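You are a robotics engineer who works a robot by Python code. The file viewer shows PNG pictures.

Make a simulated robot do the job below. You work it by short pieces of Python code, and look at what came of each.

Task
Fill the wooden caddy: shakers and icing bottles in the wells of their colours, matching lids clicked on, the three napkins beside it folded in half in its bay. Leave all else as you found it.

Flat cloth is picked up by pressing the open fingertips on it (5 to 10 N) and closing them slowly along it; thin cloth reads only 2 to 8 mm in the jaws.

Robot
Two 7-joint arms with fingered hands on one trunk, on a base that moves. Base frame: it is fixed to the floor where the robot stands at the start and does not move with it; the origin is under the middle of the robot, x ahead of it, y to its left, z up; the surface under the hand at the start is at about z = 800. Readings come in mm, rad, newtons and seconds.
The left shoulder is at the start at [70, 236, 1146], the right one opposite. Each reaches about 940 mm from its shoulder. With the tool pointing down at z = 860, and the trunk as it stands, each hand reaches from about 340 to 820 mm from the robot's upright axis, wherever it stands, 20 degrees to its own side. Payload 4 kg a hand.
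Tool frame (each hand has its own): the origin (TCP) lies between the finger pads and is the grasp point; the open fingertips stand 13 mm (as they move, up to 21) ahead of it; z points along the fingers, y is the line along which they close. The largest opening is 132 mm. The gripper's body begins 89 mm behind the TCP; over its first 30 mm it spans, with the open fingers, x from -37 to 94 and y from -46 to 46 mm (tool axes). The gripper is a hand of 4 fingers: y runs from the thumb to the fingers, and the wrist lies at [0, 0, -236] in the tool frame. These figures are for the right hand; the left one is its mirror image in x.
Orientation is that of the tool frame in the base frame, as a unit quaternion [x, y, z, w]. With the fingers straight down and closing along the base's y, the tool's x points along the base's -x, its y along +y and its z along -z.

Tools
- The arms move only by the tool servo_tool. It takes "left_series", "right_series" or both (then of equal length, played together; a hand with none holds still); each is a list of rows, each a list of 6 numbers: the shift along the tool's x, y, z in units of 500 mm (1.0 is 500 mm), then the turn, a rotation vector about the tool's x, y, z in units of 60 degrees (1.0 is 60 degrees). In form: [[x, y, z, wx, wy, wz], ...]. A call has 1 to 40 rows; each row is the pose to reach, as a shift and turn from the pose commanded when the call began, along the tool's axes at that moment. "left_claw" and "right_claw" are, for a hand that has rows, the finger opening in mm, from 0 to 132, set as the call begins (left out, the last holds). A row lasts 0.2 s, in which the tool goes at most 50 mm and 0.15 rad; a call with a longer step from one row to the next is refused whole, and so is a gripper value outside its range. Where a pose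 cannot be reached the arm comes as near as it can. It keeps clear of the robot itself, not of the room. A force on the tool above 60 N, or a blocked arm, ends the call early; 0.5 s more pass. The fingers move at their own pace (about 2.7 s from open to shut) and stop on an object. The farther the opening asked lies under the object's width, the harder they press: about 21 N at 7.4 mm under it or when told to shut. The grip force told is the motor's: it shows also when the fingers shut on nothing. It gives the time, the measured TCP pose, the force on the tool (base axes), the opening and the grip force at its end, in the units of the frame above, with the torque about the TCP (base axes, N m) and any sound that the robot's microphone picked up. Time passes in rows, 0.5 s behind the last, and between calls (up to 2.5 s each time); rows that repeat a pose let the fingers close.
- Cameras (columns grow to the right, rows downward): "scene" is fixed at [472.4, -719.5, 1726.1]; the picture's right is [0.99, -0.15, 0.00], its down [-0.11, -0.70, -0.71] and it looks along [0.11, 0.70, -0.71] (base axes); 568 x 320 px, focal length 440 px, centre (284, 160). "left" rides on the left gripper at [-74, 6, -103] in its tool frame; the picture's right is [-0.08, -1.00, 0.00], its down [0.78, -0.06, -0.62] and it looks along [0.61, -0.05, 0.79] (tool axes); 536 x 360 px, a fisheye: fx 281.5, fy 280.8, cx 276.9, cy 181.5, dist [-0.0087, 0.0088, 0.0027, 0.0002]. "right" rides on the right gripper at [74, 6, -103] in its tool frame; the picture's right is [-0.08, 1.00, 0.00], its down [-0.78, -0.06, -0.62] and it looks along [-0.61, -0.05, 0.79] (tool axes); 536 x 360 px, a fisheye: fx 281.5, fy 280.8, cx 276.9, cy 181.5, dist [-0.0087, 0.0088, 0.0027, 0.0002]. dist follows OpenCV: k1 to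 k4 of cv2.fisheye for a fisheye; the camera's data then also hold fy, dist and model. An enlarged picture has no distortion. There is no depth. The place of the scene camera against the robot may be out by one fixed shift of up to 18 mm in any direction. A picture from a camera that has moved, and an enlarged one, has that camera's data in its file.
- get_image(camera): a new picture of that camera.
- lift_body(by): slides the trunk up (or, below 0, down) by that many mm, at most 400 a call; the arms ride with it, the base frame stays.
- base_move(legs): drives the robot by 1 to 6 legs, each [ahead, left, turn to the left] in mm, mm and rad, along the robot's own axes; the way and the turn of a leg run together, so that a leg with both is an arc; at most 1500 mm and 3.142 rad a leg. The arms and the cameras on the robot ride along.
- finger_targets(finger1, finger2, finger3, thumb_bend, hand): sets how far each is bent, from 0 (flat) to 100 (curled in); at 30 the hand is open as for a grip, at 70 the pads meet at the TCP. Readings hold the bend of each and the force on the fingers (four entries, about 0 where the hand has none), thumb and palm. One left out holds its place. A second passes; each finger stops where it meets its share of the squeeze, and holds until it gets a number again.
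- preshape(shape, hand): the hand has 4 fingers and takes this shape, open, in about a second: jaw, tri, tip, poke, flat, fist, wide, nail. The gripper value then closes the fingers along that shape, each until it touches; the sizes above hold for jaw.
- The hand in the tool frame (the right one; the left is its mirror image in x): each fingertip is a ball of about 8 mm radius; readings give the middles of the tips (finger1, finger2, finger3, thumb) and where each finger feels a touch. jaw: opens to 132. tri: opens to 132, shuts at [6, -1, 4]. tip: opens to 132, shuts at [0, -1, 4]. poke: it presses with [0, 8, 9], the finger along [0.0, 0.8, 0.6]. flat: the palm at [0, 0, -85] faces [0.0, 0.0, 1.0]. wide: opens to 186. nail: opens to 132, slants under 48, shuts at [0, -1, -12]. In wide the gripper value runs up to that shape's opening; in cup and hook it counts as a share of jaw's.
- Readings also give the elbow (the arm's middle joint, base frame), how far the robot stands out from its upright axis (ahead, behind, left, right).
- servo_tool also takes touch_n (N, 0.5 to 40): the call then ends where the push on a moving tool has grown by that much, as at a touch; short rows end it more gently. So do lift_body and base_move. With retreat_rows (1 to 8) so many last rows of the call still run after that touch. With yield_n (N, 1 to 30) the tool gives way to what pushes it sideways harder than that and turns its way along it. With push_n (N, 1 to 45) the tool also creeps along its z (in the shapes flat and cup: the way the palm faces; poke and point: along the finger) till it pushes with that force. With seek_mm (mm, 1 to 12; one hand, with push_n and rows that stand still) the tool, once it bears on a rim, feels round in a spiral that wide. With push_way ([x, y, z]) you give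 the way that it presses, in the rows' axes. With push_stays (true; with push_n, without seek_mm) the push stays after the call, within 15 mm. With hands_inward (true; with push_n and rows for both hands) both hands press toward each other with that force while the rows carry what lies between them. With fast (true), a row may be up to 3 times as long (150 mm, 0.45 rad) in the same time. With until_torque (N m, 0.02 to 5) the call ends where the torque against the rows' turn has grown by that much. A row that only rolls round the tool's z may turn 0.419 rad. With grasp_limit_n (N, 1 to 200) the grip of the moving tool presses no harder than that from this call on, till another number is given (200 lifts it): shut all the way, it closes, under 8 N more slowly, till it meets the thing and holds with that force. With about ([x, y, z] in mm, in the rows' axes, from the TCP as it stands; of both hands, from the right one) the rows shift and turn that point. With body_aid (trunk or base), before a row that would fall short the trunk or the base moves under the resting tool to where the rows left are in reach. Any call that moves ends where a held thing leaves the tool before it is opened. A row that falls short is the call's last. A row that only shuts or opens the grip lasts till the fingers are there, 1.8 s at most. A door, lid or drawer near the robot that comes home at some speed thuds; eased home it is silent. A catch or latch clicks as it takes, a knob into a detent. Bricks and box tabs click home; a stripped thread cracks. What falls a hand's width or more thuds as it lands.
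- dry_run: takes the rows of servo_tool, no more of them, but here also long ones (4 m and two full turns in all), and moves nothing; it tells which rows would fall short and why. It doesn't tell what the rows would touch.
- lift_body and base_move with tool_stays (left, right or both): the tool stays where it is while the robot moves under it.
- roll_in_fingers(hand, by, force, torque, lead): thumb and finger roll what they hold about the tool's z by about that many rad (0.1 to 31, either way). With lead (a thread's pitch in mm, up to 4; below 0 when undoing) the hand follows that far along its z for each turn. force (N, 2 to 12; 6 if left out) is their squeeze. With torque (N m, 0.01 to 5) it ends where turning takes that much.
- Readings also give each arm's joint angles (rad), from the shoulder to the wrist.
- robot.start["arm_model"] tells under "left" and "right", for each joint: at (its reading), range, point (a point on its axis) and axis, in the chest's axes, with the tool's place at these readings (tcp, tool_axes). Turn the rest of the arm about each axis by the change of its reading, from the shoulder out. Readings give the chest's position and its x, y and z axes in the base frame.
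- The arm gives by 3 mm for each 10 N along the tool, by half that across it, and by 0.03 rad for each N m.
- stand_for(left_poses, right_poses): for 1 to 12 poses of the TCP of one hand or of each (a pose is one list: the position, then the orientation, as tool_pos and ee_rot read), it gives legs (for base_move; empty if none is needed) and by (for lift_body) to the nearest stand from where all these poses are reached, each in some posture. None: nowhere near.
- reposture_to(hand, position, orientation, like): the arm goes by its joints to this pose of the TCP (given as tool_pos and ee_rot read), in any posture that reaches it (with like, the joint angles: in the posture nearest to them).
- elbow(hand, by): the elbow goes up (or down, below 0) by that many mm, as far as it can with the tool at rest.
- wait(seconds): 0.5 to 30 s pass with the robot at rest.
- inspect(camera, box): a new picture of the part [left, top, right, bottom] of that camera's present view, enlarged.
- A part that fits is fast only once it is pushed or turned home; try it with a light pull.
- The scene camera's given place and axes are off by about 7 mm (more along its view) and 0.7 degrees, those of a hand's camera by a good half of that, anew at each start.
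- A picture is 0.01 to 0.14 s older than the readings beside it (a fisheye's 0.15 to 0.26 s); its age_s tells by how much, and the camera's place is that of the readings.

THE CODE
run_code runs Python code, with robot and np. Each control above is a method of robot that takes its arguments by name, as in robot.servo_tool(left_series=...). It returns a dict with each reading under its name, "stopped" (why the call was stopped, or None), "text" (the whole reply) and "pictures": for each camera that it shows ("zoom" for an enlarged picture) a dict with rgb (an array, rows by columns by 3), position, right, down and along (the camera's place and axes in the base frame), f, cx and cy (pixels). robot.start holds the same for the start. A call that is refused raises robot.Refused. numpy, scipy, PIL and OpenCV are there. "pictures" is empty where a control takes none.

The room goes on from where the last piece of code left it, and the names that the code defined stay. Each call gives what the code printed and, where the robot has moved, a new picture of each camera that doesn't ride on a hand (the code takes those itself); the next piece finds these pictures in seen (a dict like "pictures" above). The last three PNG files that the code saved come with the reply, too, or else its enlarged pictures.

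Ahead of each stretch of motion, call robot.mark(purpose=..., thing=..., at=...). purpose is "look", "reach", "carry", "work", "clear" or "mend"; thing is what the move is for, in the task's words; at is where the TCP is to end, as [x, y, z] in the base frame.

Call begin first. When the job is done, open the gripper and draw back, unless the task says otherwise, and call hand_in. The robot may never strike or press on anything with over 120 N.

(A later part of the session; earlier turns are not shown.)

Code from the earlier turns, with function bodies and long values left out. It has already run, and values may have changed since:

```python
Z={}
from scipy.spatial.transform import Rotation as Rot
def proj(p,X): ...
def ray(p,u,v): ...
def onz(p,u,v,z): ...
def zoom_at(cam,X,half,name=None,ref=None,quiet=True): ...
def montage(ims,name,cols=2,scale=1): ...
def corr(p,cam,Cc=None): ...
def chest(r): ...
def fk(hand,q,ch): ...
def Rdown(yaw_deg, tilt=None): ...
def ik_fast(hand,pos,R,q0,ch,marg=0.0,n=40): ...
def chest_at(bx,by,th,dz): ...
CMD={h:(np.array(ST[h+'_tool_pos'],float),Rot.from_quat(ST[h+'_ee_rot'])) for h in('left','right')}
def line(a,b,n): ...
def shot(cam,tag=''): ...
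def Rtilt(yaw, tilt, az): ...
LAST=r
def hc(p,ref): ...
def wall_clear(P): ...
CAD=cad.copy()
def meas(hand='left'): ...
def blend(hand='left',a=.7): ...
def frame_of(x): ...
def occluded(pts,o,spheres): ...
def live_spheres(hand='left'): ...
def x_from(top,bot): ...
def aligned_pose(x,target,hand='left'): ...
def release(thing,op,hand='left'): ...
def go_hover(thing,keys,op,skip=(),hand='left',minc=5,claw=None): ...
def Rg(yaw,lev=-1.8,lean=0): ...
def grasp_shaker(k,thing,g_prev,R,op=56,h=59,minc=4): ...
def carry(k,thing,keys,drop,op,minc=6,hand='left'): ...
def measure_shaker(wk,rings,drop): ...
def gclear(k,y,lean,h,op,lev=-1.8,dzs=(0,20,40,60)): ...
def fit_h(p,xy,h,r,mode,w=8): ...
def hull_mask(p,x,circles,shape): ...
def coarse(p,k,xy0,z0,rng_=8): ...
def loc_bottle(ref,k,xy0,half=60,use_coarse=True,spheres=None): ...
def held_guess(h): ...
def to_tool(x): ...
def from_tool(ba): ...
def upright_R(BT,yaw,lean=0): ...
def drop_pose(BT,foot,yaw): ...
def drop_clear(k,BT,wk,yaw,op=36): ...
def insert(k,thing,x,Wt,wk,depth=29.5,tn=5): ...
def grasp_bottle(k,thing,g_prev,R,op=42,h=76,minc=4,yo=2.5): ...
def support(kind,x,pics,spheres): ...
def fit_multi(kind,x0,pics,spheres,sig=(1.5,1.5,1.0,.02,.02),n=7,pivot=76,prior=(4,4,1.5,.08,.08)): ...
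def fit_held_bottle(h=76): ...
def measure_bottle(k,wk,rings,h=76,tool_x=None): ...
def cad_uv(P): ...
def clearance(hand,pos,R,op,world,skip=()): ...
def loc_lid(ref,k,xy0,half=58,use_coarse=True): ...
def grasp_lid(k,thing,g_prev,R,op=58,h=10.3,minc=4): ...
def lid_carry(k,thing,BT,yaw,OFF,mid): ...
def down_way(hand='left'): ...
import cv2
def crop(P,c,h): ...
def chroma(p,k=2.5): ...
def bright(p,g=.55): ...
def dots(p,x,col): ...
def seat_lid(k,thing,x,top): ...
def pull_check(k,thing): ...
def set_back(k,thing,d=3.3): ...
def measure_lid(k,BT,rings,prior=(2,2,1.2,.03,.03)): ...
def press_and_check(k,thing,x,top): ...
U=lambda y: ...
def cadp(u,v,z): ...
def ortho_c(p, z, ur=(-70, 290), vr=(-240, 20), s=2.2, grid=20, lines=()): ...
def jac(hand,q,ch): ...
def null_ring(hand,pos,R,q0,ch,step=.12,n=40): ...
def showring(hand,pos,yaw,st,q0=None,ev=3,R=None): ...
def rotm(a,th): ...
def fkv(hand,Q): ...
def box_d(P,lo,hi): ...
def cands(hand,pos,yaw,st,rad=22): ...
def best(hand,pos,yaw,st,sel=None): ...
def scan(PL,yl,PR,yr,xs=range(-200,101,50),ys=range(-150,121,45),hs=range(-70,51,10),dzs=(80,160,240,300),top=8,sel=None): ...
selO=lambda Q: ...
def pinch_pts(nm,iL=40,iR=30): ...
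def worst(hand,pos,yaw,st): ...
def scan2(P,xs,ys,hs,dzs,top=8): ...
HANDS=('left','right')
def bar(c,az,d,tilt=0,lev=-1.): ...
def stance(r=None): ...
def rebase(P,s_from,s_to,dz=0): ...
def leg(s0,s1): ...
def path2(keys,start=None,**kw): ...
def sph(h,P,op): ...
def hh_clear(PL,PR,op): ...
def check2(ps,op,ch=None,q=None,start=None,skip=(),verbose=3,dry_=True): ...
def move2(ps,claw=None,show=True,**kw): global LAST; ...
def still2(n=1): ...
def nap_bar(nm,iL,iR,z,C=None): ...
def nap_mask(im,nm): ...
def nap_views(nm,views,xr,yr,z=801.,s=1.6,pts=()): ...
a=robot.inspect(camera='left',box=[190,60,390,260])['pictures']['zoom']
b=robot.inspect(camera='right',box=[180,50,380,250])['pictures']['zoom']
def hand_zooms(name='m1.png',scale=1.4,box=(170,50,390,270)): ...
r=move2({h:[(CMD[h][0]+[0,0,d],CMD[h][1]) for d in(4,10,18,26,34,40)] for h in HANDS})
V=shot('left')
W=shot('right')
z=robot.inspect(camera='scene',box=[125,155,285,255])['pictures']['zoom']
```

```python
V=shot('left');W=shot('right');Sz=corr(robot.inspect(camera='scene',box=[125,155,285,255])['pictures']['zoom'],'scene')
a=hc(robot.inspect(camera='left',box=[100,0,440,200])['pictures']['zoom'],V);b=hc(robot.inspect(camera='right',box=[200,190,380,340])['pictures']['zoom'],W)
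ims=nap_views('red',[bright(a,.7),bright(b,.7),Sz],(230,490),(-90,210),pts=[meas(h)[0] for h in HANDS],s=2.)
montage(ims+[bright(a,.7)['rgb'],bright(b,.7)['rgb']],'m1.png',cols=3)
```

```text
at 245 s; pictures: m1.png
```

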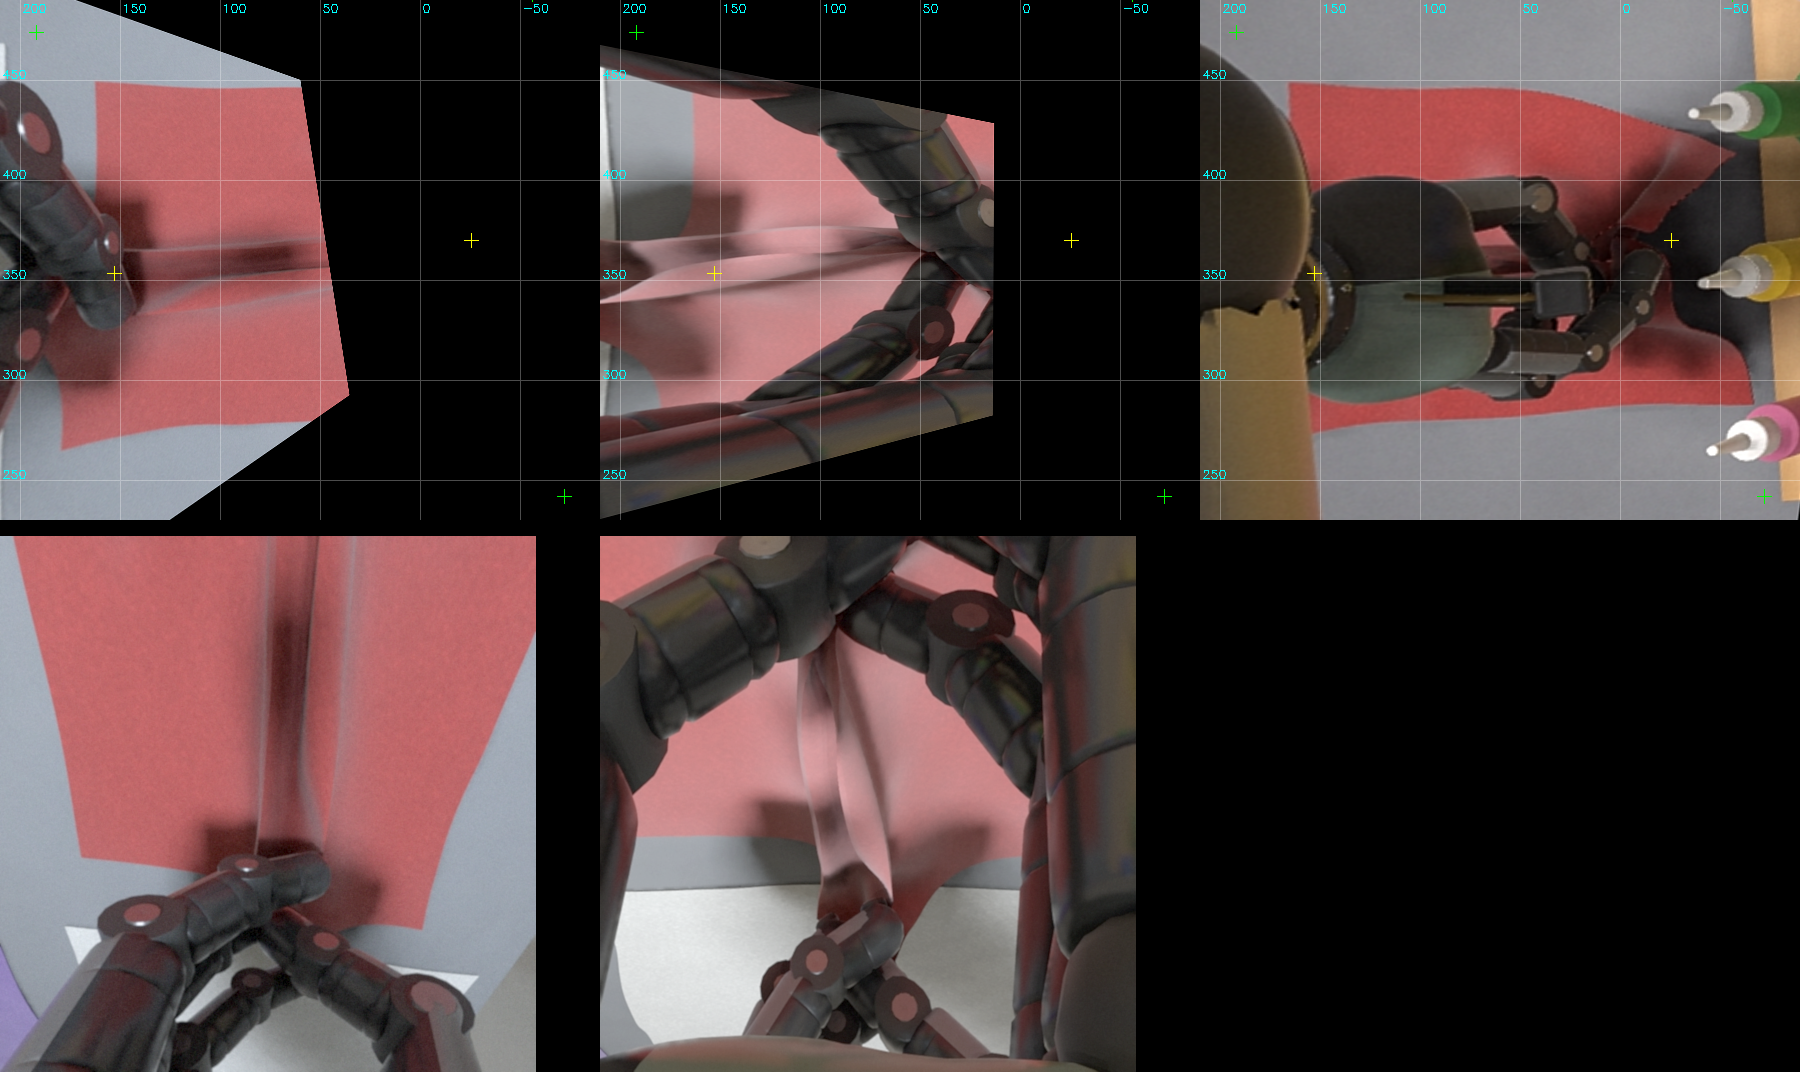

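```python
S_BAY=np.array([40,-20,-45.])
def bar_now():
    pl,pr=CMD['left'][0],CMD['right'][0];e=pl-pr
    return (pl+pr)/2,np.degrees(np.arctan2(e[1],e[0])),np.linalg.norm(e[:2])
c0,az0,d0=bar_now();print(c0,az0,d0)
def rel_bar(s,x,y,z,azr):
    t=np.radians(s[2]);return np.array([s[0]+x*np.cos(t)-y*np.sin(t),s[1]+x*np.sin(t)+y*np.cos(t),z]),s[2]+azr
c1,az1=rel_bar(stance(),450,50,1062,60);print(c1,az1)
keys=[bar(c0+[0,0,70],az0,d0,lev=0),bar(c0*.6+c1*.4+[0,0,50],az0*.6+az1*.4,d0,lev=0),bar(c1,az1,d0,lev=0)]
ps=path2(keys,vmax=28);q1=check2(ps,0,verbose=4)
# on paper: at the bay stance
st=rebase(keys[-1],stance(),S_BAY);CA=np.degrees(CAD[3])
lay=[bar(cadp(108,v,z),CA,d0,tilt=t,lev=0) for v,z,t in((-55,985,0),(-50,935,3),(-72,903,8),(-120,868,14),(-163,845,20))]
ps2=path2(lay,start=st,vmax=28);q2=check2(ps2,0,ch=chest_at(*S_BAY,153),q=q1,start=st,skip=('caddy',),dry_=False,verbose=2)
```

```text
[361.35  63.55 851.5 ] 95.28713106895152 179.06183289579047
[ 333.94  102.82 1062.  ] 80.62648062470964
   left 1 [353. 153. 864.] [ 1.63  0.35 -2.06  1.73 -1.1  -0.01  2.65] 0 [ 193.  347. 1306.]
   left 5 [352. 161. 962.] [ 1.82  0.41 -1.97  1.84 -1.22  0.14  2.65] 0 [ 173.  362. 1367.]
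   left 9 [ 349.  188. 1053.] [ 1.99  0.49 -1.92  1.88 -1.32  0.31  2.43] 0 [ 139.  376. 1420.]
   left 10 [ 349.  191. 1062.] [ 2.01  0.5  -1.92  1.88 -1.33  0.33  2.4 ] 0 [ 135.  377. 1426.]
left ik err 0.2 elbow-wall 105 joint margin [0.95 0.75 0.51 0.63 0.14 1.68 0.3 ] clear (np.float64(194.28687467987984), 'yB')
   right 1 [370. -26. 864.] [ 1.68  0.34 -2.12  1.89 -1.05 -0.05  0.22] 0 [ 425. -264. 1319.]
   right 5 [358. -17. 965.] [ 1.86  0.36 -1.99  2.03 -1.18  0.11  0.4 ] 0 [ 416. -274. 1382.]
   right 9 [ 323.   11. 1053.] [ 2.    0.3  -1.82  2.07 -1.28  0.3   0.7 ] 0 [ 398. -258. 1432.]
   right 10 [ 319.   14. 1062.] [ 2.01  0.3  -1.8   2.07 -1.29  0.32  0.73] 0 [ 395. -256. 1437.]
right ik err 0.3 elbow-wall 400 joint margin [0.96 0.7  0.45 0.44 0.18 1.68 2.28] clear (np.float64(32.24006361330314), 'yB')
rows 10 hand-hand 20.5
dry: every row is in reach
   left 1 [ 484. -274. 1052.] [ 2.    0.52 -1.93  1.91 -1.32  0.3   2.37] 0 [ 567.   -6. 1421.]
   left 3 [ 496. -257. 1008.] [ 1.94  0.57 -2.    1.93 -1.26  0.21  2.24] 0 [ 578.    5. 1399.]
   left 5 [ 498. -249.  961.] [ 1.86  0.56 -2.05  1.91 -1.21  0.14  2.16] 0 [ 582.   -4. 1375.]
   left 7 [ 498. -257.  916.] [ 1.77  0.45 -2.1   1.76 -1.2   0.15  2.12] 0 [ 573.  -42. 1349.]
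   left 9 [ 501. -293.  883.] [ 1.69  0.26 -2.13  1.48 -1.23  0.26  2.04] 0 [ 542. -103. 1324.]
   left 11 [ 503. -334.  858.] [ 1.6   0.01 -2.22  1.08 -1.28  0.43  1.89] 0 [ 487. -166. 1292.]
   left 13 [ 505. -360.  845.] [ 1.5  -0.23 -2.43  0.66 -1.33  0.67  1.72] 0 [ 421. -208. 1252.]
left ik err 0.2 elbow-wall 229 joint margin [0.97 0.18 0.14 0.58 0.13 1.33 0.63] clear (np.float64(27.385238123174556), 'bL')
   right 1 [ 309. -315. 1055.] [ 1.99  0.26 -1.79  2.07 -1.28  0.31  0.78] 0 [ 103. -504. 1433.]
   right 3 [ 317. -279. 1020.] [ 1.92  0.16 -1.8   2.06 -1.25  0.22  0.97] 0 [ 139. -488. 1411.]
   right 5 [ 319. -261.  972.] [ 1.82  0.1  -1.86  2.03 -1.21  0.12  1.07] 0 [ 160. -481. 1377.]
   right 7 [ 319. -263.  922.] [ 1.72  0.13 -1.94  1.97 -1.13  0.05  0.97] 0 [ 156. -494. 1338.]
   right 9 [ 322. -300.  886.] [ 1.64  0.25 -2.    1.87 -1.03  0.09  0.75] 0 [ 126. -521. 1311.]
   right 11 [ 324. -343.  859.] [ 1.59  0.33 -2.05  1.73 -0.95  0.19  0.54] 0 [ 101. -538. 1292.]
   right 13 [ 326. -371.  845.] [ 1.57  0.36 -2.08  1.62 -0.92  0.29  0.42] 0 [  91. -543. 1282.]
right ik err 0.3 elbow-wall 675 joint margin [0.97 0.5  0.49 0.44 0.19 1.7  1.94] clear (np.float64(26.126956102777786), 'pL')
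rows 13 hand-hand 21.1
at 245 s; pictures: scene
```

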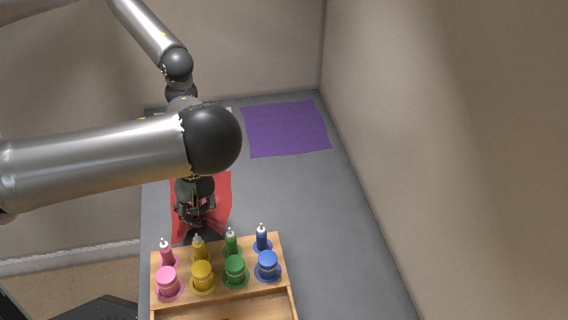

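```python
robot.mark(purpose='carry',thing='red napkin',at=[float(v) for v in ps['left'][-1][0]])
r=move2(ps);[blend(h,1.) for h in HANDS];print(r['left_elbow'])
for h in HANDS: print(h,r[h+'_fingertips'])
V=shot('left','hang');W=shot('right','hang');S=shot('scene','hang');z=zoom_at('scene',c1-[0,0,60],75,None,S)
montage([V['rgb'],W['rgb'],z['rgb']],'m1.png',cols=2,scale=1.5)
```

```text
t=247.2 stop=stopped in row 7 (left hand): the held thing left the tool; the commanded pose is now the measured one
 left pos=[354.4 166.3 974.5] yaw=-89.8 zax=[0.0, -0.003, -1.0] F=[ 0.5 -0.1  0. ] M=[0.01 0.06 0.  ] op=0.0 grip=21.0 q=[ 1.84  0.43 -1.96  1.87 -1.23  0.15  2.62]
 right pos=[354.4 -14.3 975.4] yaw=90.0 zax=[0.001, 0.001, -1.0] F=[-0.3 -0.2  0. ] M=[-0.02 -0.09  0.04] op=0.7 grip=20.9 q=[ 1.87  0.36 -1.95  2.06 -1.2   0.12  0.45]
  left joints allow a turn about the tool's z of: [5.76, -0.349]
  right joints allow a turn about the tool's z of: [2.618, -3.491]
  stops so far: 1, the hardest at 60 N
  stopped in row 7 (left hand): the held thing left the tool; the commanded pose is now the measured one
[166.1, 365.8, 1377.0]
left [[-23.7, -8.0, 0.3], [0.2, 7.5, 6.9], [22.9, -8.1, -0.2], [0.1, -1.3, -1.4]]
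right [[22.3, 4.0, 1.0], [0.0, 24.5, 4.4], [-22.6, 6.0, 1.0], [0.0, 10.4, -2.3]]
at 248 s; pictures: scene, m1.png
```

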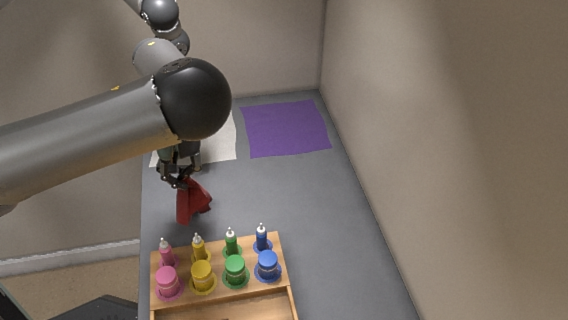

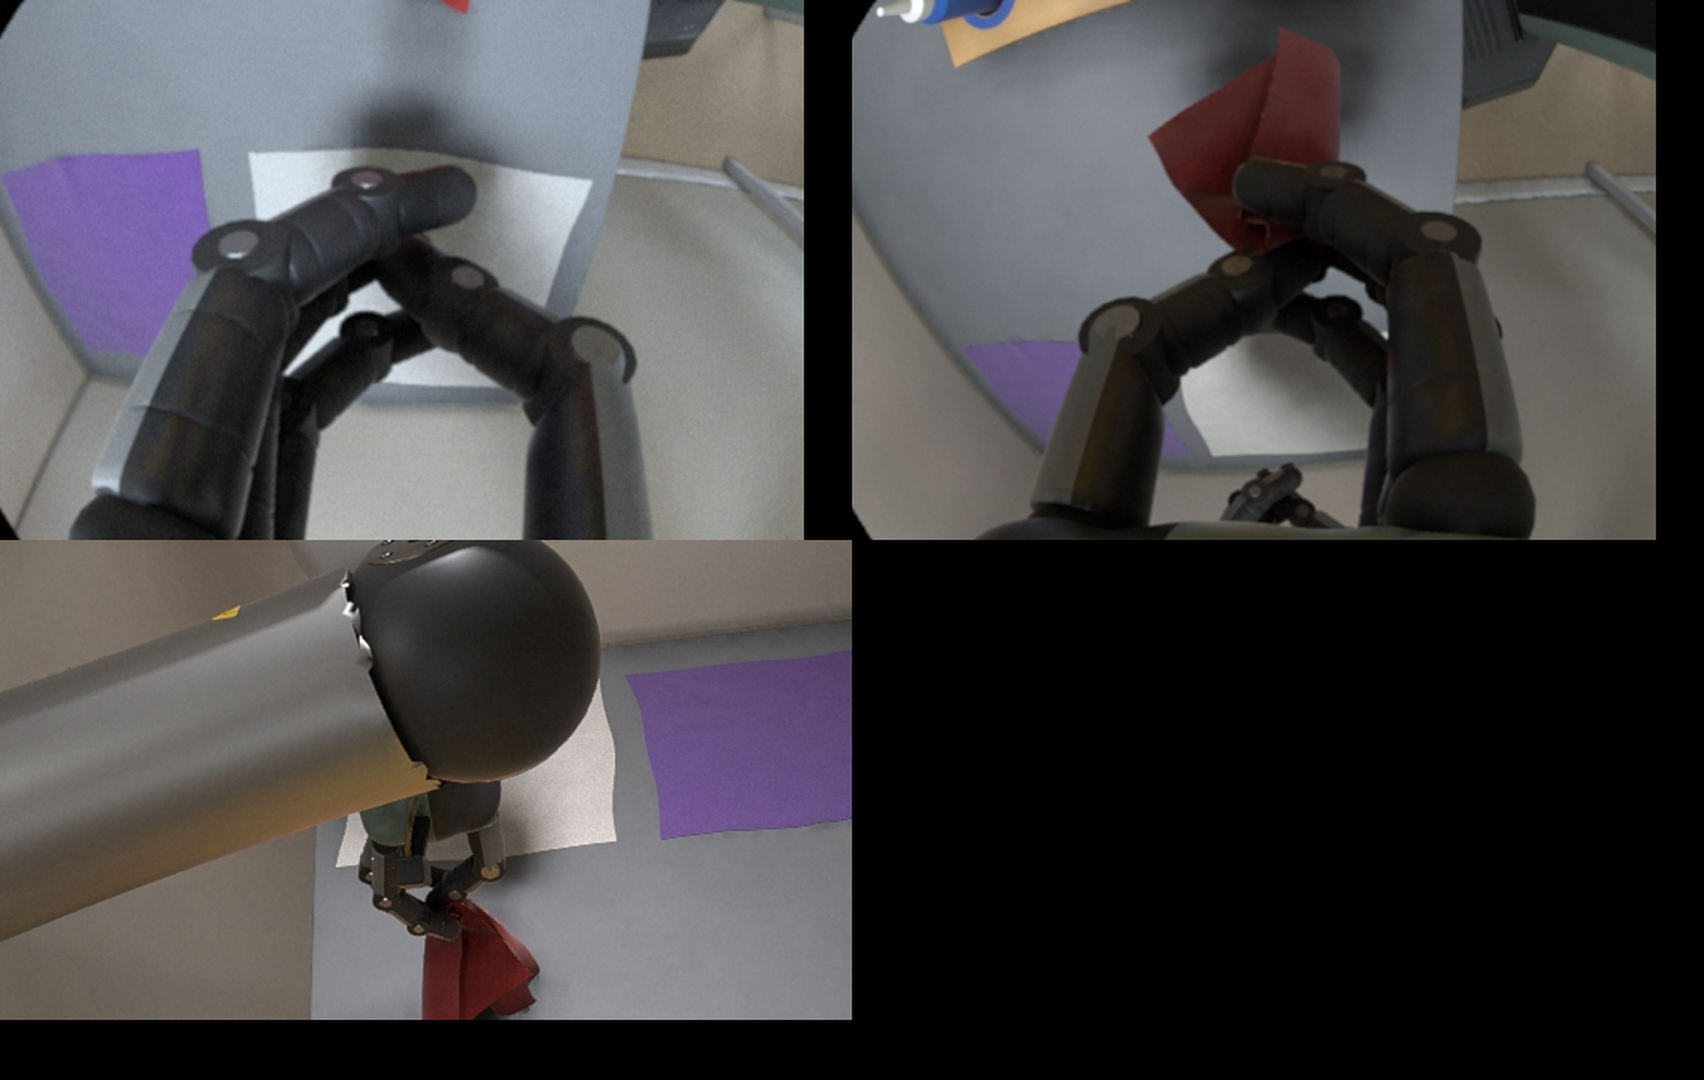

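```python
V=shot('left','hang');W=shot('right','hang');S=shot('scene','hang')
z=corr(robot.inspect(camera='scene',box=[140,160,247,230])['pictures']['zoom'],'scene');b=hc(robot.inspect(camera='right',box=[170,0,370,200])['pictures']['zoom'],W)
Z['hs']=z;Z['hr']=b
montage([cv2.resize(bright(z,.6)['rgb'],None,fx=1.7,fy=1.7),cv2.resize(bright(b,.5)['rgb'],None,fx=1.5,fy=1.5)],'m1.png',cols=2,scale=1)
print(z['rgb'].shape,b['rgb'].shape,W['position'])
```

```text
(320, 568, 3) (536, 536, 3) [ 345.8  -89.4 1078.1]
at 248 s; pictures: m1.png
```

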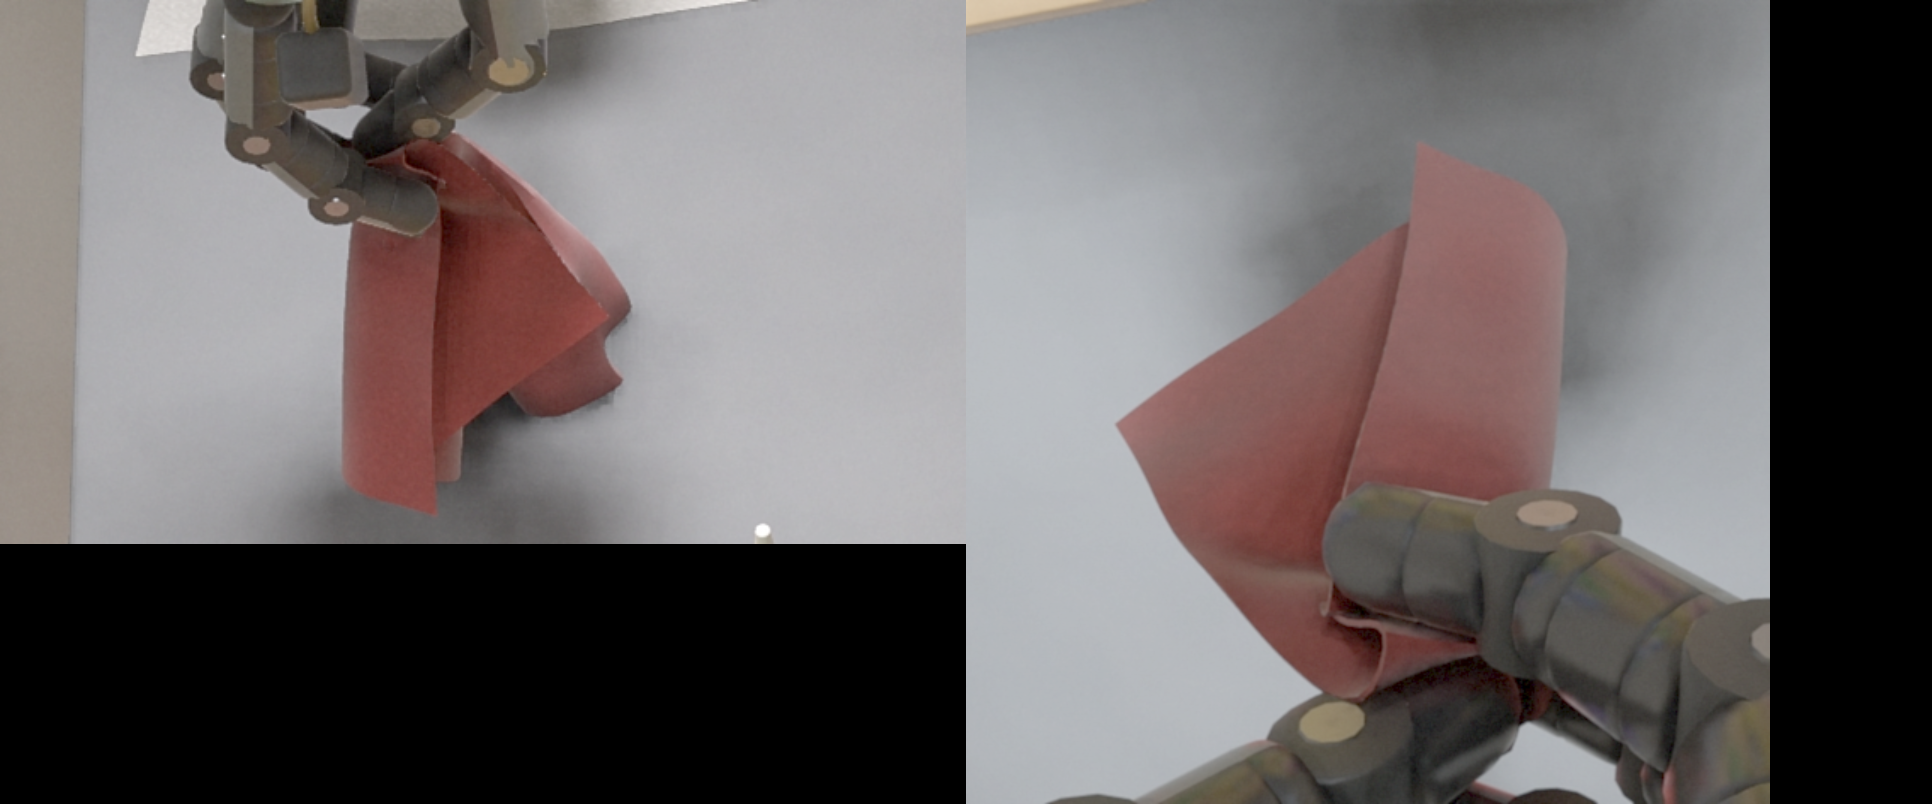

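```python
z=Z['hs'];b=Z['hr']
def tri2(obs):
    A=np.zeros((3,3));B=np.zeros(3);L=[]
    for p,(u,v) in obs:
        d=np.ravel(ray(p,u,v));d=d/np.linalg.norm(d);M=np.eye(3)-np.outer(d,d);A+=M;B+=M@p['position'];L.append((M,p['position']))
    X=np.linalg.solve(A,B);return X,[round(float(np.linalg.norm(M@(X-o))),1) for M,o in L]
cA=tri2([(z,(608/1.7,318/1.7)),(b,((1116-966)/1.5,424/1.5))]);cB=tri2([(z,(436/1.7,516/1.7)),(b,((1419-966)/1.5,142/1.5))])
M=meas('right')[0]+meas('right')[1].apply([0,17,2]);print(cA,cB,M,np.linalg.norm(cA[0]-M),np.linalg.norm(cB[0]-M))
for uv in((631,308),(622,381),(545,416),(458,481)): print(onz(z,uv[0]/1.7,uv[1]/1.7,803).round())
a=hc(robot.inspect(camera='left',box=[240,0,360,60])['pictures']['zoom'],V);montage([bright(a,.7)['rgb']],'m1.png')
print(proj(a,cA[0]),proj(a,cB[0]))
```

```text
(array([396.89, -39.97, 920.92]), [1.4, 1.4]) (array([340.19, -72.87, 875.08]), [1.6, 1.6]) [337.4  -14.3  973.38] 83.35921219798234 114.46157131924393
[393.  62. 803.]
[389.  30. 803.]
[363.  19. 803.]
[335.  -5. 803.]
[[ -764.7  -5204.88]] [[  712.25 -4012.15]]
at 248 s; pictures: m1.png
```

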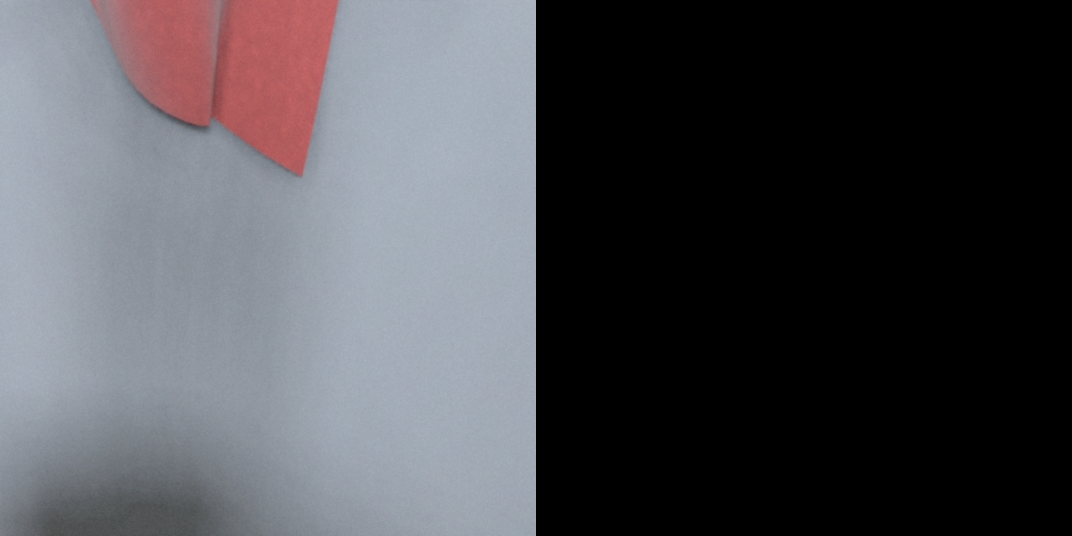

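```python
def hh(ps,opl,opr):
    o=[]
    for a,b in zip(ps['left'],ps['right']):
        A_,B_=sph('left',a,opl),sph('right',b,opr);o.append((np.linalg.norm(A_[:,None,:3]-B_[None,:,:3],axis=2)-A_[:,None,3]-B_[None,:,3]).min())
    return np.round(o)
Rl=Rtilt(270,55,270);print(Rl.apply([0,0,1]),Rl.apply([-1,0,0]))
k1={'left':(np.array([365,185,990.]),Rtilt(270,20,270)),'right':(np.array([358,-12,1045.]),Rdown(105))}
k2={'left':(np.array([392,150,1015.]),Rl),'right':(np.array([390,10,1058.]),Rdown(205))}
ps=path2([k1,k2],vmax=30,wmax=.14);check2(ps,44,verbose=4);print(hh(ps,44,0))
k3={'left':(np.array([392,50,1003.]),Rl),'right':k2['right']}
p3=path2([k3],start=k2,vmax=20);print(hh(p3,44,0))
```

```text
[-0.   -0.82 -0.57] [ 0.   -0.57  0.82]
   left 1 [355. 169. 976.] [ 1.84  0.46 -1.96  1.85 -1.21  0.17  2.58] 0 [ 164.  372. 1374.]
   left 5 [363. 184. 987.] [ 1.8   0.63 -1.93  1.79 -1.11  0.33  2.4 ] 0 [ 123.  414. 1358.]
   left 9 [372. 183. 997.] [ 1.74  0.72 -1.9   1.69 -1.01  0.51  2.28] 0 [ 101.  433. 1337.]
   left 13 [ 382.  170. 1007.] [ 1.65  0.75 -1.85  1.59 -0.91  0.71  2.22] 0 [  93.  440. 1312.]
   left 17 [ 392.  150. 1015.] [ 1.55  0.75 -1.8   1.52 -0.81  0.85  2.21] 0 [  95.  439. 1287.]
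left ik err 0.2 elbow-wall 40 joint margin [1.13 0.86 0.6  0.67 0.25 1.16 0.42] clear (np.float64(110.0991175477979), 'wall')
   right 1 [355. -14. 990.] [ 1.9   0.37 -1.94  2.05 -1.21  0.15  0.4 ] 0 [ 415. -276. 1396.]
   right 5 [ 361.  -10. 1049.] [ 2.03  0.37 -1.91  2.04 -1.23  0.31 -0.07] 0 [ 400. -284. 1439.]
   right 9 [ 370.   -4. 1055.] [ 2.07  0.35 -1.95  2.01 -1.2   0.34 -0.62] 0 [ 394. -279. 1451.]
   right 13 [ 380.    3. 1057.] [ 2.11  0.32 -2.01  1.96 -1.15  0.38 -1.18] 0 [ 387. -271. 1463.]
   right 17 [ 390.   10. 1058.] [ 2.14  0.29 -2.06  1.92 -1.1   0.41 -1.62] 0 [ 382. -263. 1471.]
right ik err 0.3 elbow-wall 411 joint margin [0.83 0.69 0.51 0.46 0.22 1.6  1.38] clear (np.float64(106.11838869863045), 'yB')
rows 17 hand-hand 31.7
dry: every row is in reach
[ 32.  52.  72.  81.  90.  99.  99.  99. 100. 101. 102. 104. 106. 104. 101.  98.  97.]
[92. 80. 65. 50. 36. 27. 22.]
at 248 s; pictures: scene
```

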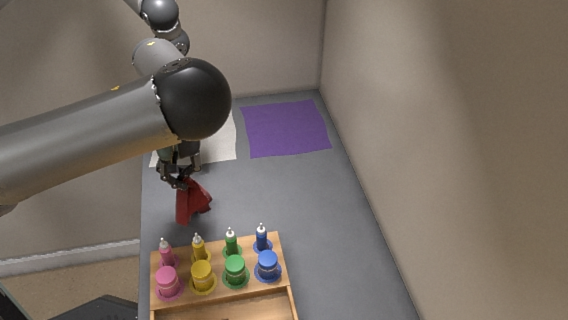

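```python
ch=chest(LAST);qL=np.array(LAST['left_joint angles']);qR=np.array(LAST['right_joint angles'])
def walk(h,P,q,start=None,n=8,ch_=None):
    out=[];c=chest(LAST) if ch_ is None else ch_
    for pp,RR in line(CMD[h] if start is None else start,P,n):
        q,e=ik_fast(h,pp,RR,q,c,n=15,marg=.02);out.append((e,wall_clear(fk(h,q,c)[2][3])[0]))
    return q,max(o[0] for o in out),min(o[1] for o in out)
for xr,yr in((390,-15),(430,-15),(460,-15),(480,-15)):
  for az in(60,75,90):
    for tilt in(45,55):
        a=np.radians(az);e=np.array([np.cos(a),np.sin(a),0]);Rl=Rtilt(az+180,tilt,az+180)
        G=np.array([xr,yr,1058])+e*40+[0,0,-54];pre=G-Rl.apply([0,0,1])*45+e*20
        PR=(np.array([xr,yr,1058.]),Rdown(az+115))
        q,er,w=walk('left',(pre,Rl),qL);q2,er2,w2=walk('right',PR,qR)
        print(xr,az,tilt,'L',q,round(er),round(w),'R err',round(er2),'hh',hh({'left':[(G,Rl)],'right':[PR]},40,0))
```

```text
390 60 45 L [ 1.76  0.08 -2.13  0.98 -1.11  1.23  1.7 ] 0 117 R err 0 hh [5.]
390 60 55 L [ 1.7   0.02 -2.28  0.82 -0.99  1.52  1.68] 0 113 R err 0 hh [21.]
390 75 45 L [ 1.68  0.42 -1.84  1.38 -1.    0.86  2.1 ] 0 102 R err 0 hh [5.]
390 75 55 L [ 1.61  0.43 -1.86  1.28 -0.94  1.03  2.03] 0 93 R err 0 hh [21.]
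390 90 45 L [ 1.62  0.66 -1.74  1.71 -0.85  0.59  2.44] 0 61 R err 0 hh [5.]
390 90 55 L [ 1.52  0.71 -1.73  1.65 -0.75  0.71  2.38] 0 50 R err 0 hh [21.]
430 60 45 L [ 1.73 -0.11 -2.38  0.67 -0.99  1.51  1.7 ] 0 119 R err 0 hh [5.]
430 60 55 L [ 1.6  -0.14 -2.48  0.47 -0.76  1.77  1.84] 0 117 R err 0 hh [21.]
430 75 45 L [ 1.69  0.28 -1.91  1.15 -1.02  0.98  2.01] 0 112 R err 0 hh [5.]
430 75 55 L [ 1.63  0.27 -1.94  1.03 -0.96  1.16  1.96] 0 104 R err 0 hh [21.]
430 90 45 L [ 1.62  0.55 -1.75  1.53 -0.88  0.66  2.39] 0 85 R err 0 hh [5.]
430 90 55 L [ 1.53  0.6  -1.73  1.47 -0.78  0.78  2.33] 0 72 R err 0 hh [21.]
460 60 45 L [ 1.64 -0.22 -2.55  0.4  -0.73  1.71  1.9 ] 0 120 R err 0 hh [5.]
460 60 55 L [ 1.45 -0.16 -2.39  0.18 -0.    1.87  2.57] 2 118 R err 0 hh [21.]
460 75 45 L [ 1.7   0.15 -2.    0.93 -1.03  1.11  1.95] 0 116 R err 0 hh [5.]
460 75 55 L [ 1.63  0.13 -2.07  0.8  -0.94  1.32  1.92] 0 111 R err 0 hh [21.]
460 90 45 L [ 1.62  0.46 -1.76  1.38 -0.9   0.71  2.34] 0 100 R err 0 hh [5.]
460 90 55 L [ 1.53  0.51 -1.74  1.32 -0.81  0.84  2.29] 0 87 R err 0 hh [21.]
480 60 45 L [ 1.54 -0.22 -2.55  0.23 -0.26  1.78  2.34] 0 121 R err 0 hh [5.]
480 60 55 L [ 1.56 -0.07 -2.36  0.45 -0.    1.73  2.57] 23 119 R err 0 hh [21.]
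480 75 45 L [ 1.7   0.05 -2.1   0.76 -1.01  1.23  1.92] 0 118 R err 0 hh [5.]
480 75 55 L [ 1.61  0.02 -2.18  0.62 -0.88  1.46  1.94] 0 113 R err 0 hh [21.]
480 90 45 L [ 1.63  0.4  -1.78  1.27 -0.91  0.76  2.3 ] 0 107 R err 0 hh [5.]
480 90 55 L [ 1.54  0.44 -1.75  1.21 -0.83  0.88  2.26] 0 95 R err 0 hh [21.]
at 248 s; pictures: none, as the robot has not moved
```

```python
az=73;a=np.radians(az);e=np.array([np.cos(a),np.sin(a),0]);Rl=Rtilt(az+180,55,az+180)
PR=(np.array([420,-15,1058.]),Rdown(az+115));G=PR[0]+e*40+[0,0,-54];pre=G-Rl.apply([0,0,1])*45+e*25
k1={'left':(np.array([395,160,990.]),Rtilt(264,18,255)),'right':(np.array([365,-14,1042.]),Rdown(108))}
k2={'left':(pre,Rl),'right':PR}
ps=path2([k1,k2],vmax=30,wmax=.14);check2(ps,44,verbose=4);print(hh(ps,44,0))
robot.mark(purpose='mend',thing='red napkin',at=[float(v) for v in pre])
r=move2(ps,left_claw=44);[blend(h,1.) for h in HANDS];print(r['left_elbow'],r['right_fingertips'],r['left_fingertips'])
```

```text
left 1 [360. 166. 976.] [ 1.83  0.44 -1.96  1.82 -1.21  0.19  2.56] 0 [ 167.  369. 1374.]
   left 5 [398. 159. 991.] [ 1.78  0.47 -1.94  1.56 -1.13  0.49  2.24] 0 [ 165.  376. 1358.]
   left 9 [ 427.  133. 1009.] [ 1.72  0.4  -1.94  1.29 -1.07  0.83  2.02] 0 [ 182.  360. 1338.]
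   left 13 [ 448.   88. 1028.] [ 1.65  0.27 -1.97  1.03 -1.01  1.17  1.9 ] 0 [ 210.  323. 1314.]
   left 14 [ 450.   82. 1030.] [ 1.64  0.25 -1.98  1.   -1.    1.2   1.89] 0 [ 213.  318. 1311.]
left ik err 0.3 elbow-wall 108 joint margin [1.13 0.65 0.59 0.69 0.25 0.8  0.44] clear (np.float64(185.83245799292433), 'wall')
   right 1 [356. -14. 990.] [ 1.9   0.37 -1.94  2.05 -1.21  0.16  0.38] 0 [ 414. -277. 1396.]
   right 5 [ 375.  -14. 1048.] [ 2.04  0.39 -1.93  2.02 -1.23  0.31 -0.18] 0 [ 400. -289. 1439.]
   right 9 [ 396.  -14. 1056.] [ 2.09  0.38 -1.99  1.96 -1.19  0.36 -0.79] 0 [ 394. -290. 1452.]
   right 13 [ 418.  -15. 1058.] [ 2.12  0.37 -2.07  1.9  -1.14  0.4  -1.37] 0 [ 388. -288. 1463.]
   right 14 [ 420.  -15. 1058.] [ 2.13  0.37 -2.08  1.9  -1.13  0.4  -1.43] 0 [ 388. -288. 1464.]
right ik err 0.2 elbow-wall 411 joint margin [0.84 0.77 0.49 0.46 0.22 1.61 1.57] clear (np.float64(105.66775273445793), 'yB')
rows 14 hand-hand 30.3
dry: every row is in reach
[30. 48. 66. 75. 77. 77. 77. 77. 77. 78. 78. 71. 65. 62.]
t=251.4 stop=None
 left pos=[ 447.6   83.5 1029.8] yaw=-106.9 zax=[-0.236, -0.782, -0.577] F=[1.2 1.3 1. ] M=[ 0.04  0.07 -0.13] op=43.6 grip=0.0 q=[ 1.64  0.28 -1.95  1.04 -1.01  1.17  1.9 ]
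 right pos=[ 417.7  -14.9 1059.2] yaw=-171.9 zax=[0.008, -0.001, -1.0] F=[-0.6 -0.1  0. ] M=[-0.07 -0.14  0.06] op=0.7 grip=20.8 q=[ 2.14  0.37 -2.08  1.92 -1.13  0.39 -1.42]
  left joints allow a turn about the tool's z of: [5.934, -1.396]
  right joints allow a turn about the tool's z of: [4.538, -1.745]
  stops so far: 1, the hardest at 60 N
[207.0, 325.1, 1310.9] [[22.3, 4.0, 1.0], [0.0, 24.5, 4.4], [-22.6, 6.0, 1.0], [0.3, 11.2, -4.2]] [[-22.5, 29.8, 5.3], [-0.4, 29.6, 5.3], [22.7, 29.5, 7.3], [-0.8, -31.6, 3.3]]
at 252 s; pictures: scene
```

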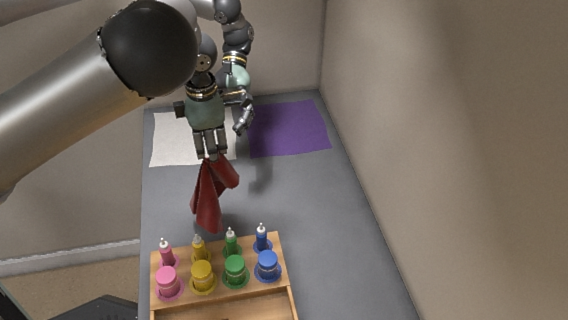

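```python
def look3(X,hs=42,hl=90,hr=100,Xl=None,Xr=None,name='m1.png',g=.6):
    V=shot('left');W=shot('right');S=shot('scene')
    s=corr(zoom_at('scene',X,hs,None,S),'scene');l=hc(zoom_at('left',X if Xl is None else Xl,hl,None,V),V);r_=hc(zoom_at('right',X if Xr is None else Xr,hr,None,W),W)
    montage([bright(l,g)['rgb'],bright(r_,g)['rgb'],bright(s,g)['rgb']],name,cols=3,scale=1)
    montage([V['rgb'],W['rgb']],'m2.png',scale=1.3)
    return l,r_,s
X=meas('right')[0]-[0,0,80]
l,r_,s=look3(X,hs=55,hl=110,hr=110)
```

```text
at 254 s; pictures: m1.png, m2.png
```

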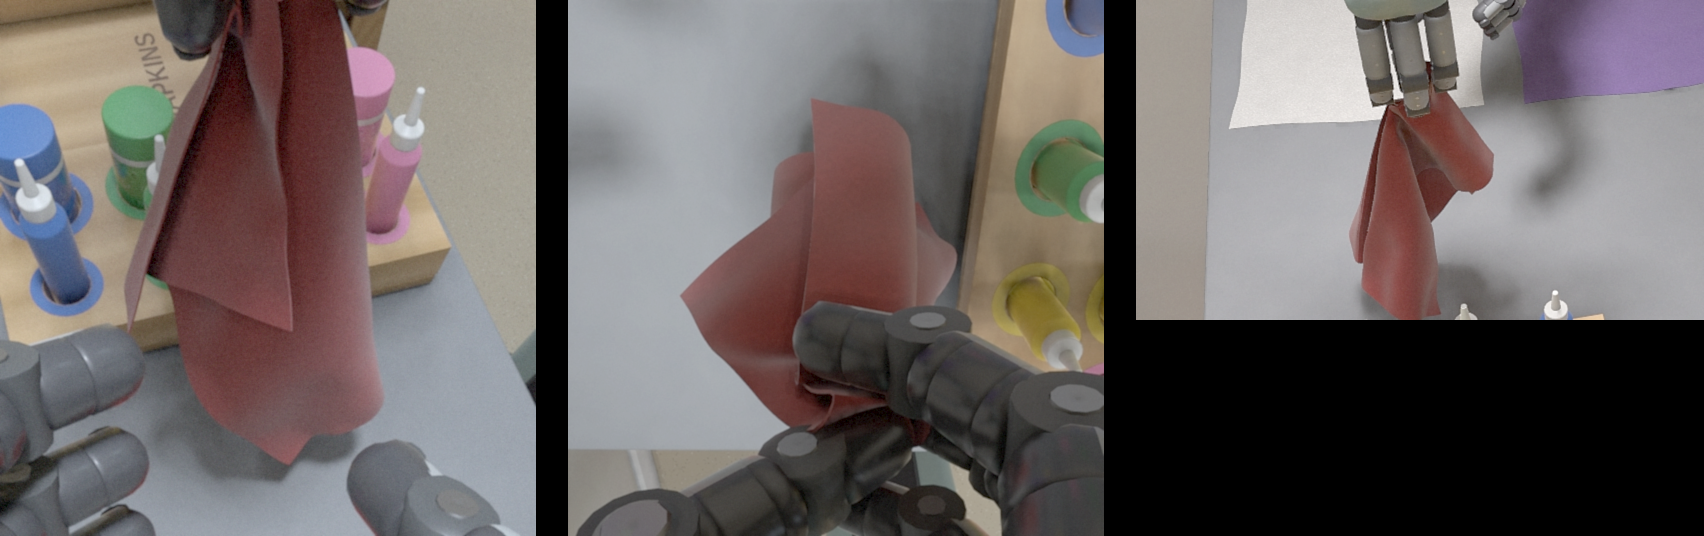

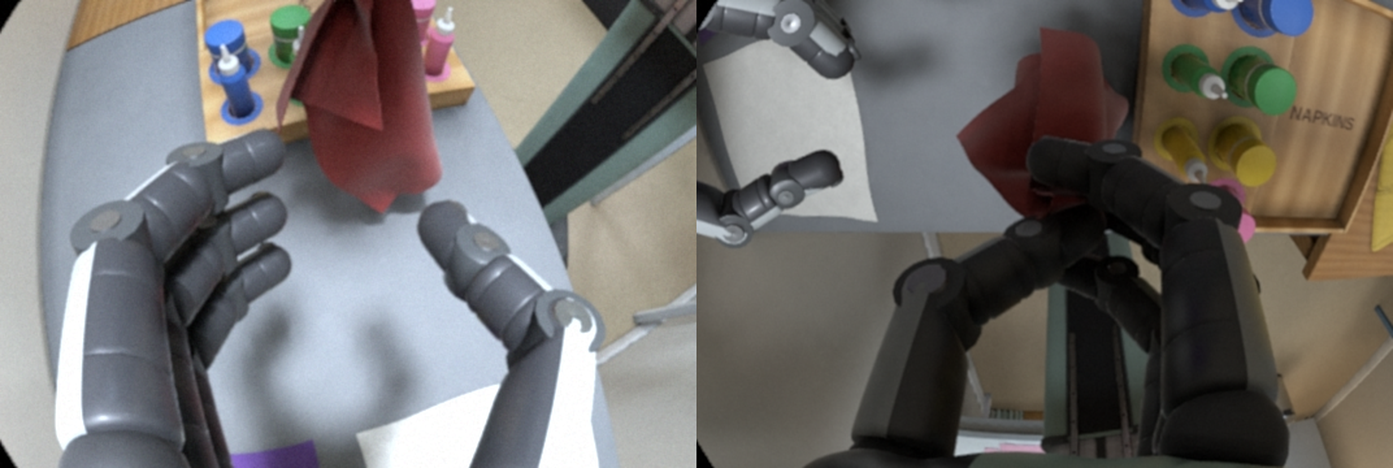

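```python
cA=tri2([(l,(291,330)),(r_,(114,296))]);cB=tri2([(l,(131,333)),(r_,(243,99))]);print(cA,cB,proj(s,cB[0]),proj(s,cA[0]))
def epi_match(p,uv,q,poly):
    best=None
    for a_,b_ in zip(poly[:-1],poly[1:]):
        for t in np.linspace(0,1,40):
            w=np.array(a_)*(1-t)+np.array(b_)*t;X,e_=tri2([(p,uv),(q,tuple(w))])
            if best is None or e_[0]<best[1]: best=(X,e_[0],w)
    return best
side=[(114,296),(160,253),(200,222),(239,185)];top=[(114,296),(150,355),(190,402),(215,424)]
for uv in((250,316),(200,295),(152,274)): print('side',epi_match(l,uv,r_,side))
for uv in((286,270),(282,210),(272,130),(255,70)): print('top',epi_match(l,uv,r_,top))
print(meas('left')[0],meas('right')[0])
V=shot('left');W=shot('right')
a1=hc(zoom_at('left',cA[0]+[0,0,15],55,None,V),V);a2=hc(zoom_at('right',cA[0]+[10,-20,0],55,None,W),W)
montage([bright(a1,.55)['rgb'],bright(a2,.55)['rgb']],'m1.png',scale=1.4)
```

```text
(array([422.7 ,  31.94, 999.61]), [2.4, 2.4]) (array([472.51,  -5.46, 957.74]), [3.8, 3.8]) [[359.02 153.75]] [[290.38  90.46]]
side (array([ 431.83,   25.39, 1002.11]), 0.0, array([131.69, 279.46]))
side (array([443.96,  10.46, 995.86]), 0.0, array([182.56, 235.51]))
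side (array([456.87,  -4.89, 990.17]), 0.0, array([236.  , 187.85]))
top (array([ 421.26,   22.2 , 1016.  ]), 0.0, array([136.15, 332.31]))
top (array([ 422.35,   15.64, 1031.  ]), 0.1, array([149.08, 353.49]))
top (array([ 424.15,    7.4 , 1046.91]), 0.0, array([170.51, 379.1 ]))
top (array([ 427.94,    3.45, 1058.16]), 0.1, array([179.74, 389.95]))
[ 447.6   83.5 1029.8] [ 417.7  -14.9 1059.2]
at 254 s; pictures: m1.png
```

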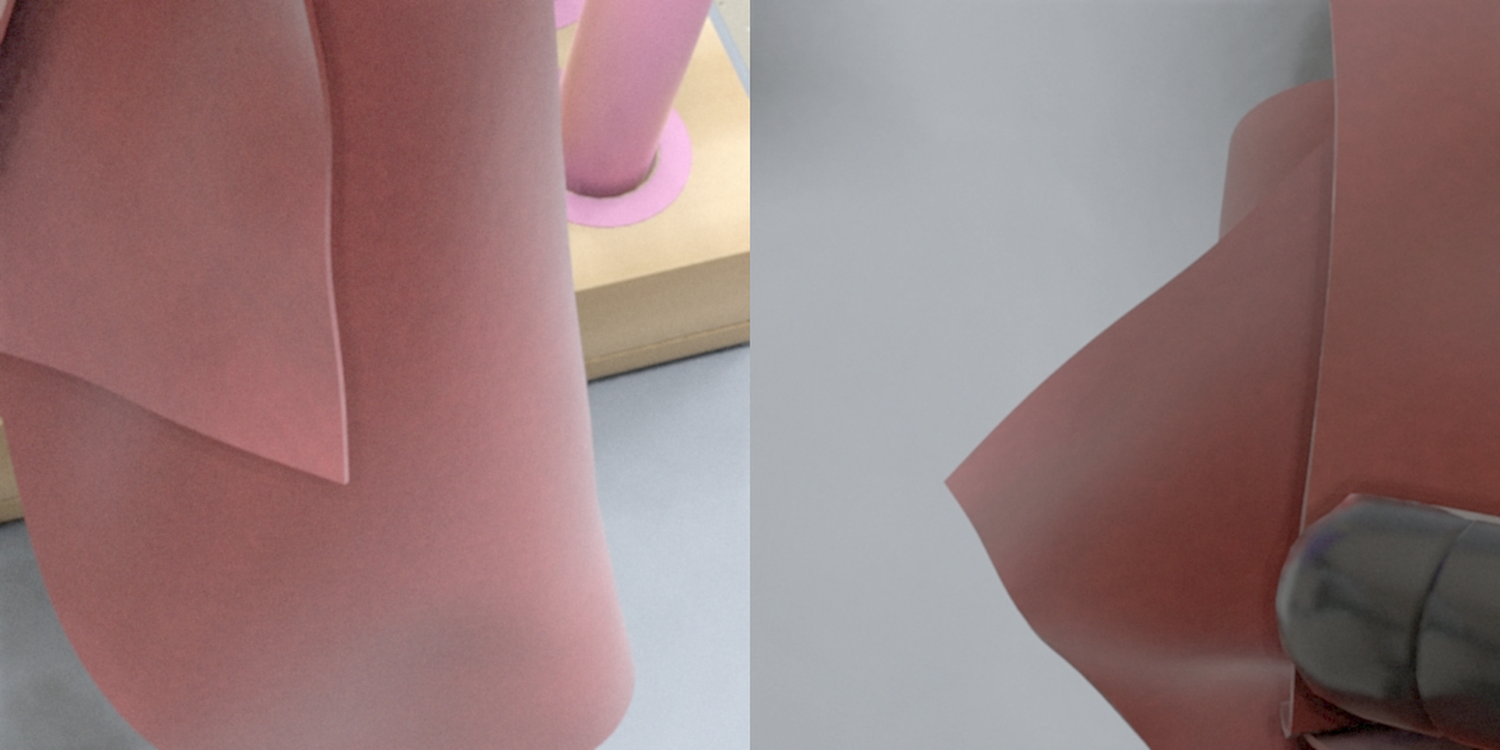

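```python
PR=(np.array([402,-12,1059.]),Rdown(188-45))
Rz=Rot.from_euler('z',-45,degrees=True);Aexp=PR[0]+Rz.apply(cA[0]-meas('right')[0]);bis=Rz.apply([-.43,.77,-.45]);print(Aexp,bis)
G=Aexp-bis*14-Rl.apply([0,0,4.5]);pre=G-Rl.apply([0,0,1])*30+e*25
ps=path2([{'left':(pre,Rl),'right':PR}],vmax=20,wmax=.12);check2(ps,44,verbose=0);print(hh(ps,44,0),hh({'left':[(G,Rl)],'right':[PR]},36,0),G,pre)
robot.mark(purpose='mend',thing='red napkin',at=[float(v) for v in pre])
r=move2(ps,grasp_limit_n=10);[blend(h,1.) for h in HANDS];print(r['right_fingertips'])
```

```text
[438.65  17.59 999.41] [ 0.24  0.85 -0.45]
left ik err 0.0 elbow-wall 167 joint margin [1.33 0.63 0.6  0.98 0.46 0.82 1.07] clear (np.float64(186.6371114408985), 'bB')
right ik err 0.0 elbow-wall 433 joint margin [0.84 0.77 0.49 0.58 0.26 1.61 1.63] clear (np.float64(139.70716433335346), 'gB')
rows 8 hand-hand 40.7
dry: every row is in reach
[62. 59. 57. 56. 54. 53. 53. 53.] [8.] [ 436.36    9.23 1008.29] [ 450.86   56.64 1025.5 ]
t=256.8 stop=None
 left pos=[ 451.3   56.9 1025.6] yaw=-107.0 zax=[-0.243, -0.781, -0.576] F=[1.2 1.4 1.1] M=[ 0.03  0.07 -0.13] op=43.6 grip=0.1 q=[ 1.61  0.24 -1.9   1.03 -1.01  1.13  1.93]
 right pos=[ 401.2  -11.8 1058.8] yaw=143.3 zax=[-0.002, 0.007, -1.0] F=[-0.2  0.1 -0.1] M=[-0.08 -0.08  0.05] op=0.7 grip=10.1 q=[ 2.08  0.39 -1.97  1.95 -1.21  0.36 -0.61]
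  left joints allow a turn about the tool's z of: [6.109, -1.396]
  right joints allow a turn about the tool's z of: [3.665, -2.443]
  stops so far: 1, the hardest at 60 N
[[23.2, 7.9, 2.5], [-0.4, 23.1, 5.3], [-22.6, 9.6, 3.8], [-0.4, 8.0, -1.1]]
at 257 s; pictures: scene
```

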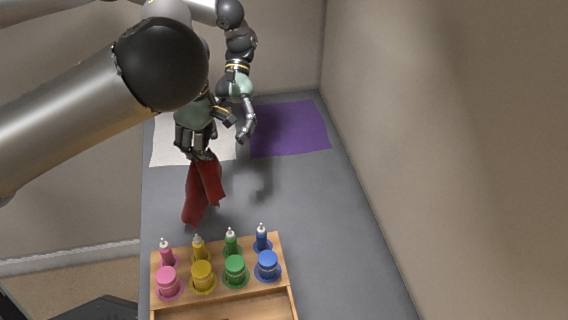

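```python
l,r_,s=look3(Aexp,hs=45,hl=90,hr=110,Xr=Aexp+[0,15,0])
for h,p in(('left',r_),('right',l)):
    tp,Rt=meas(h);print(h,proj(p,tp+Rt.apply(LAST[h+'_fingertips'])).round())
```

```text
left [[180. 290.]
 [180. 284.]
 [186. 276.]
 [302. 433.]]
right [[ 338. -164.]
 [ 491. -155.]
 [ 597.  -69.]
 [ 479. -140.]]
at 259 s; pictures: m1.png, m2.png
```

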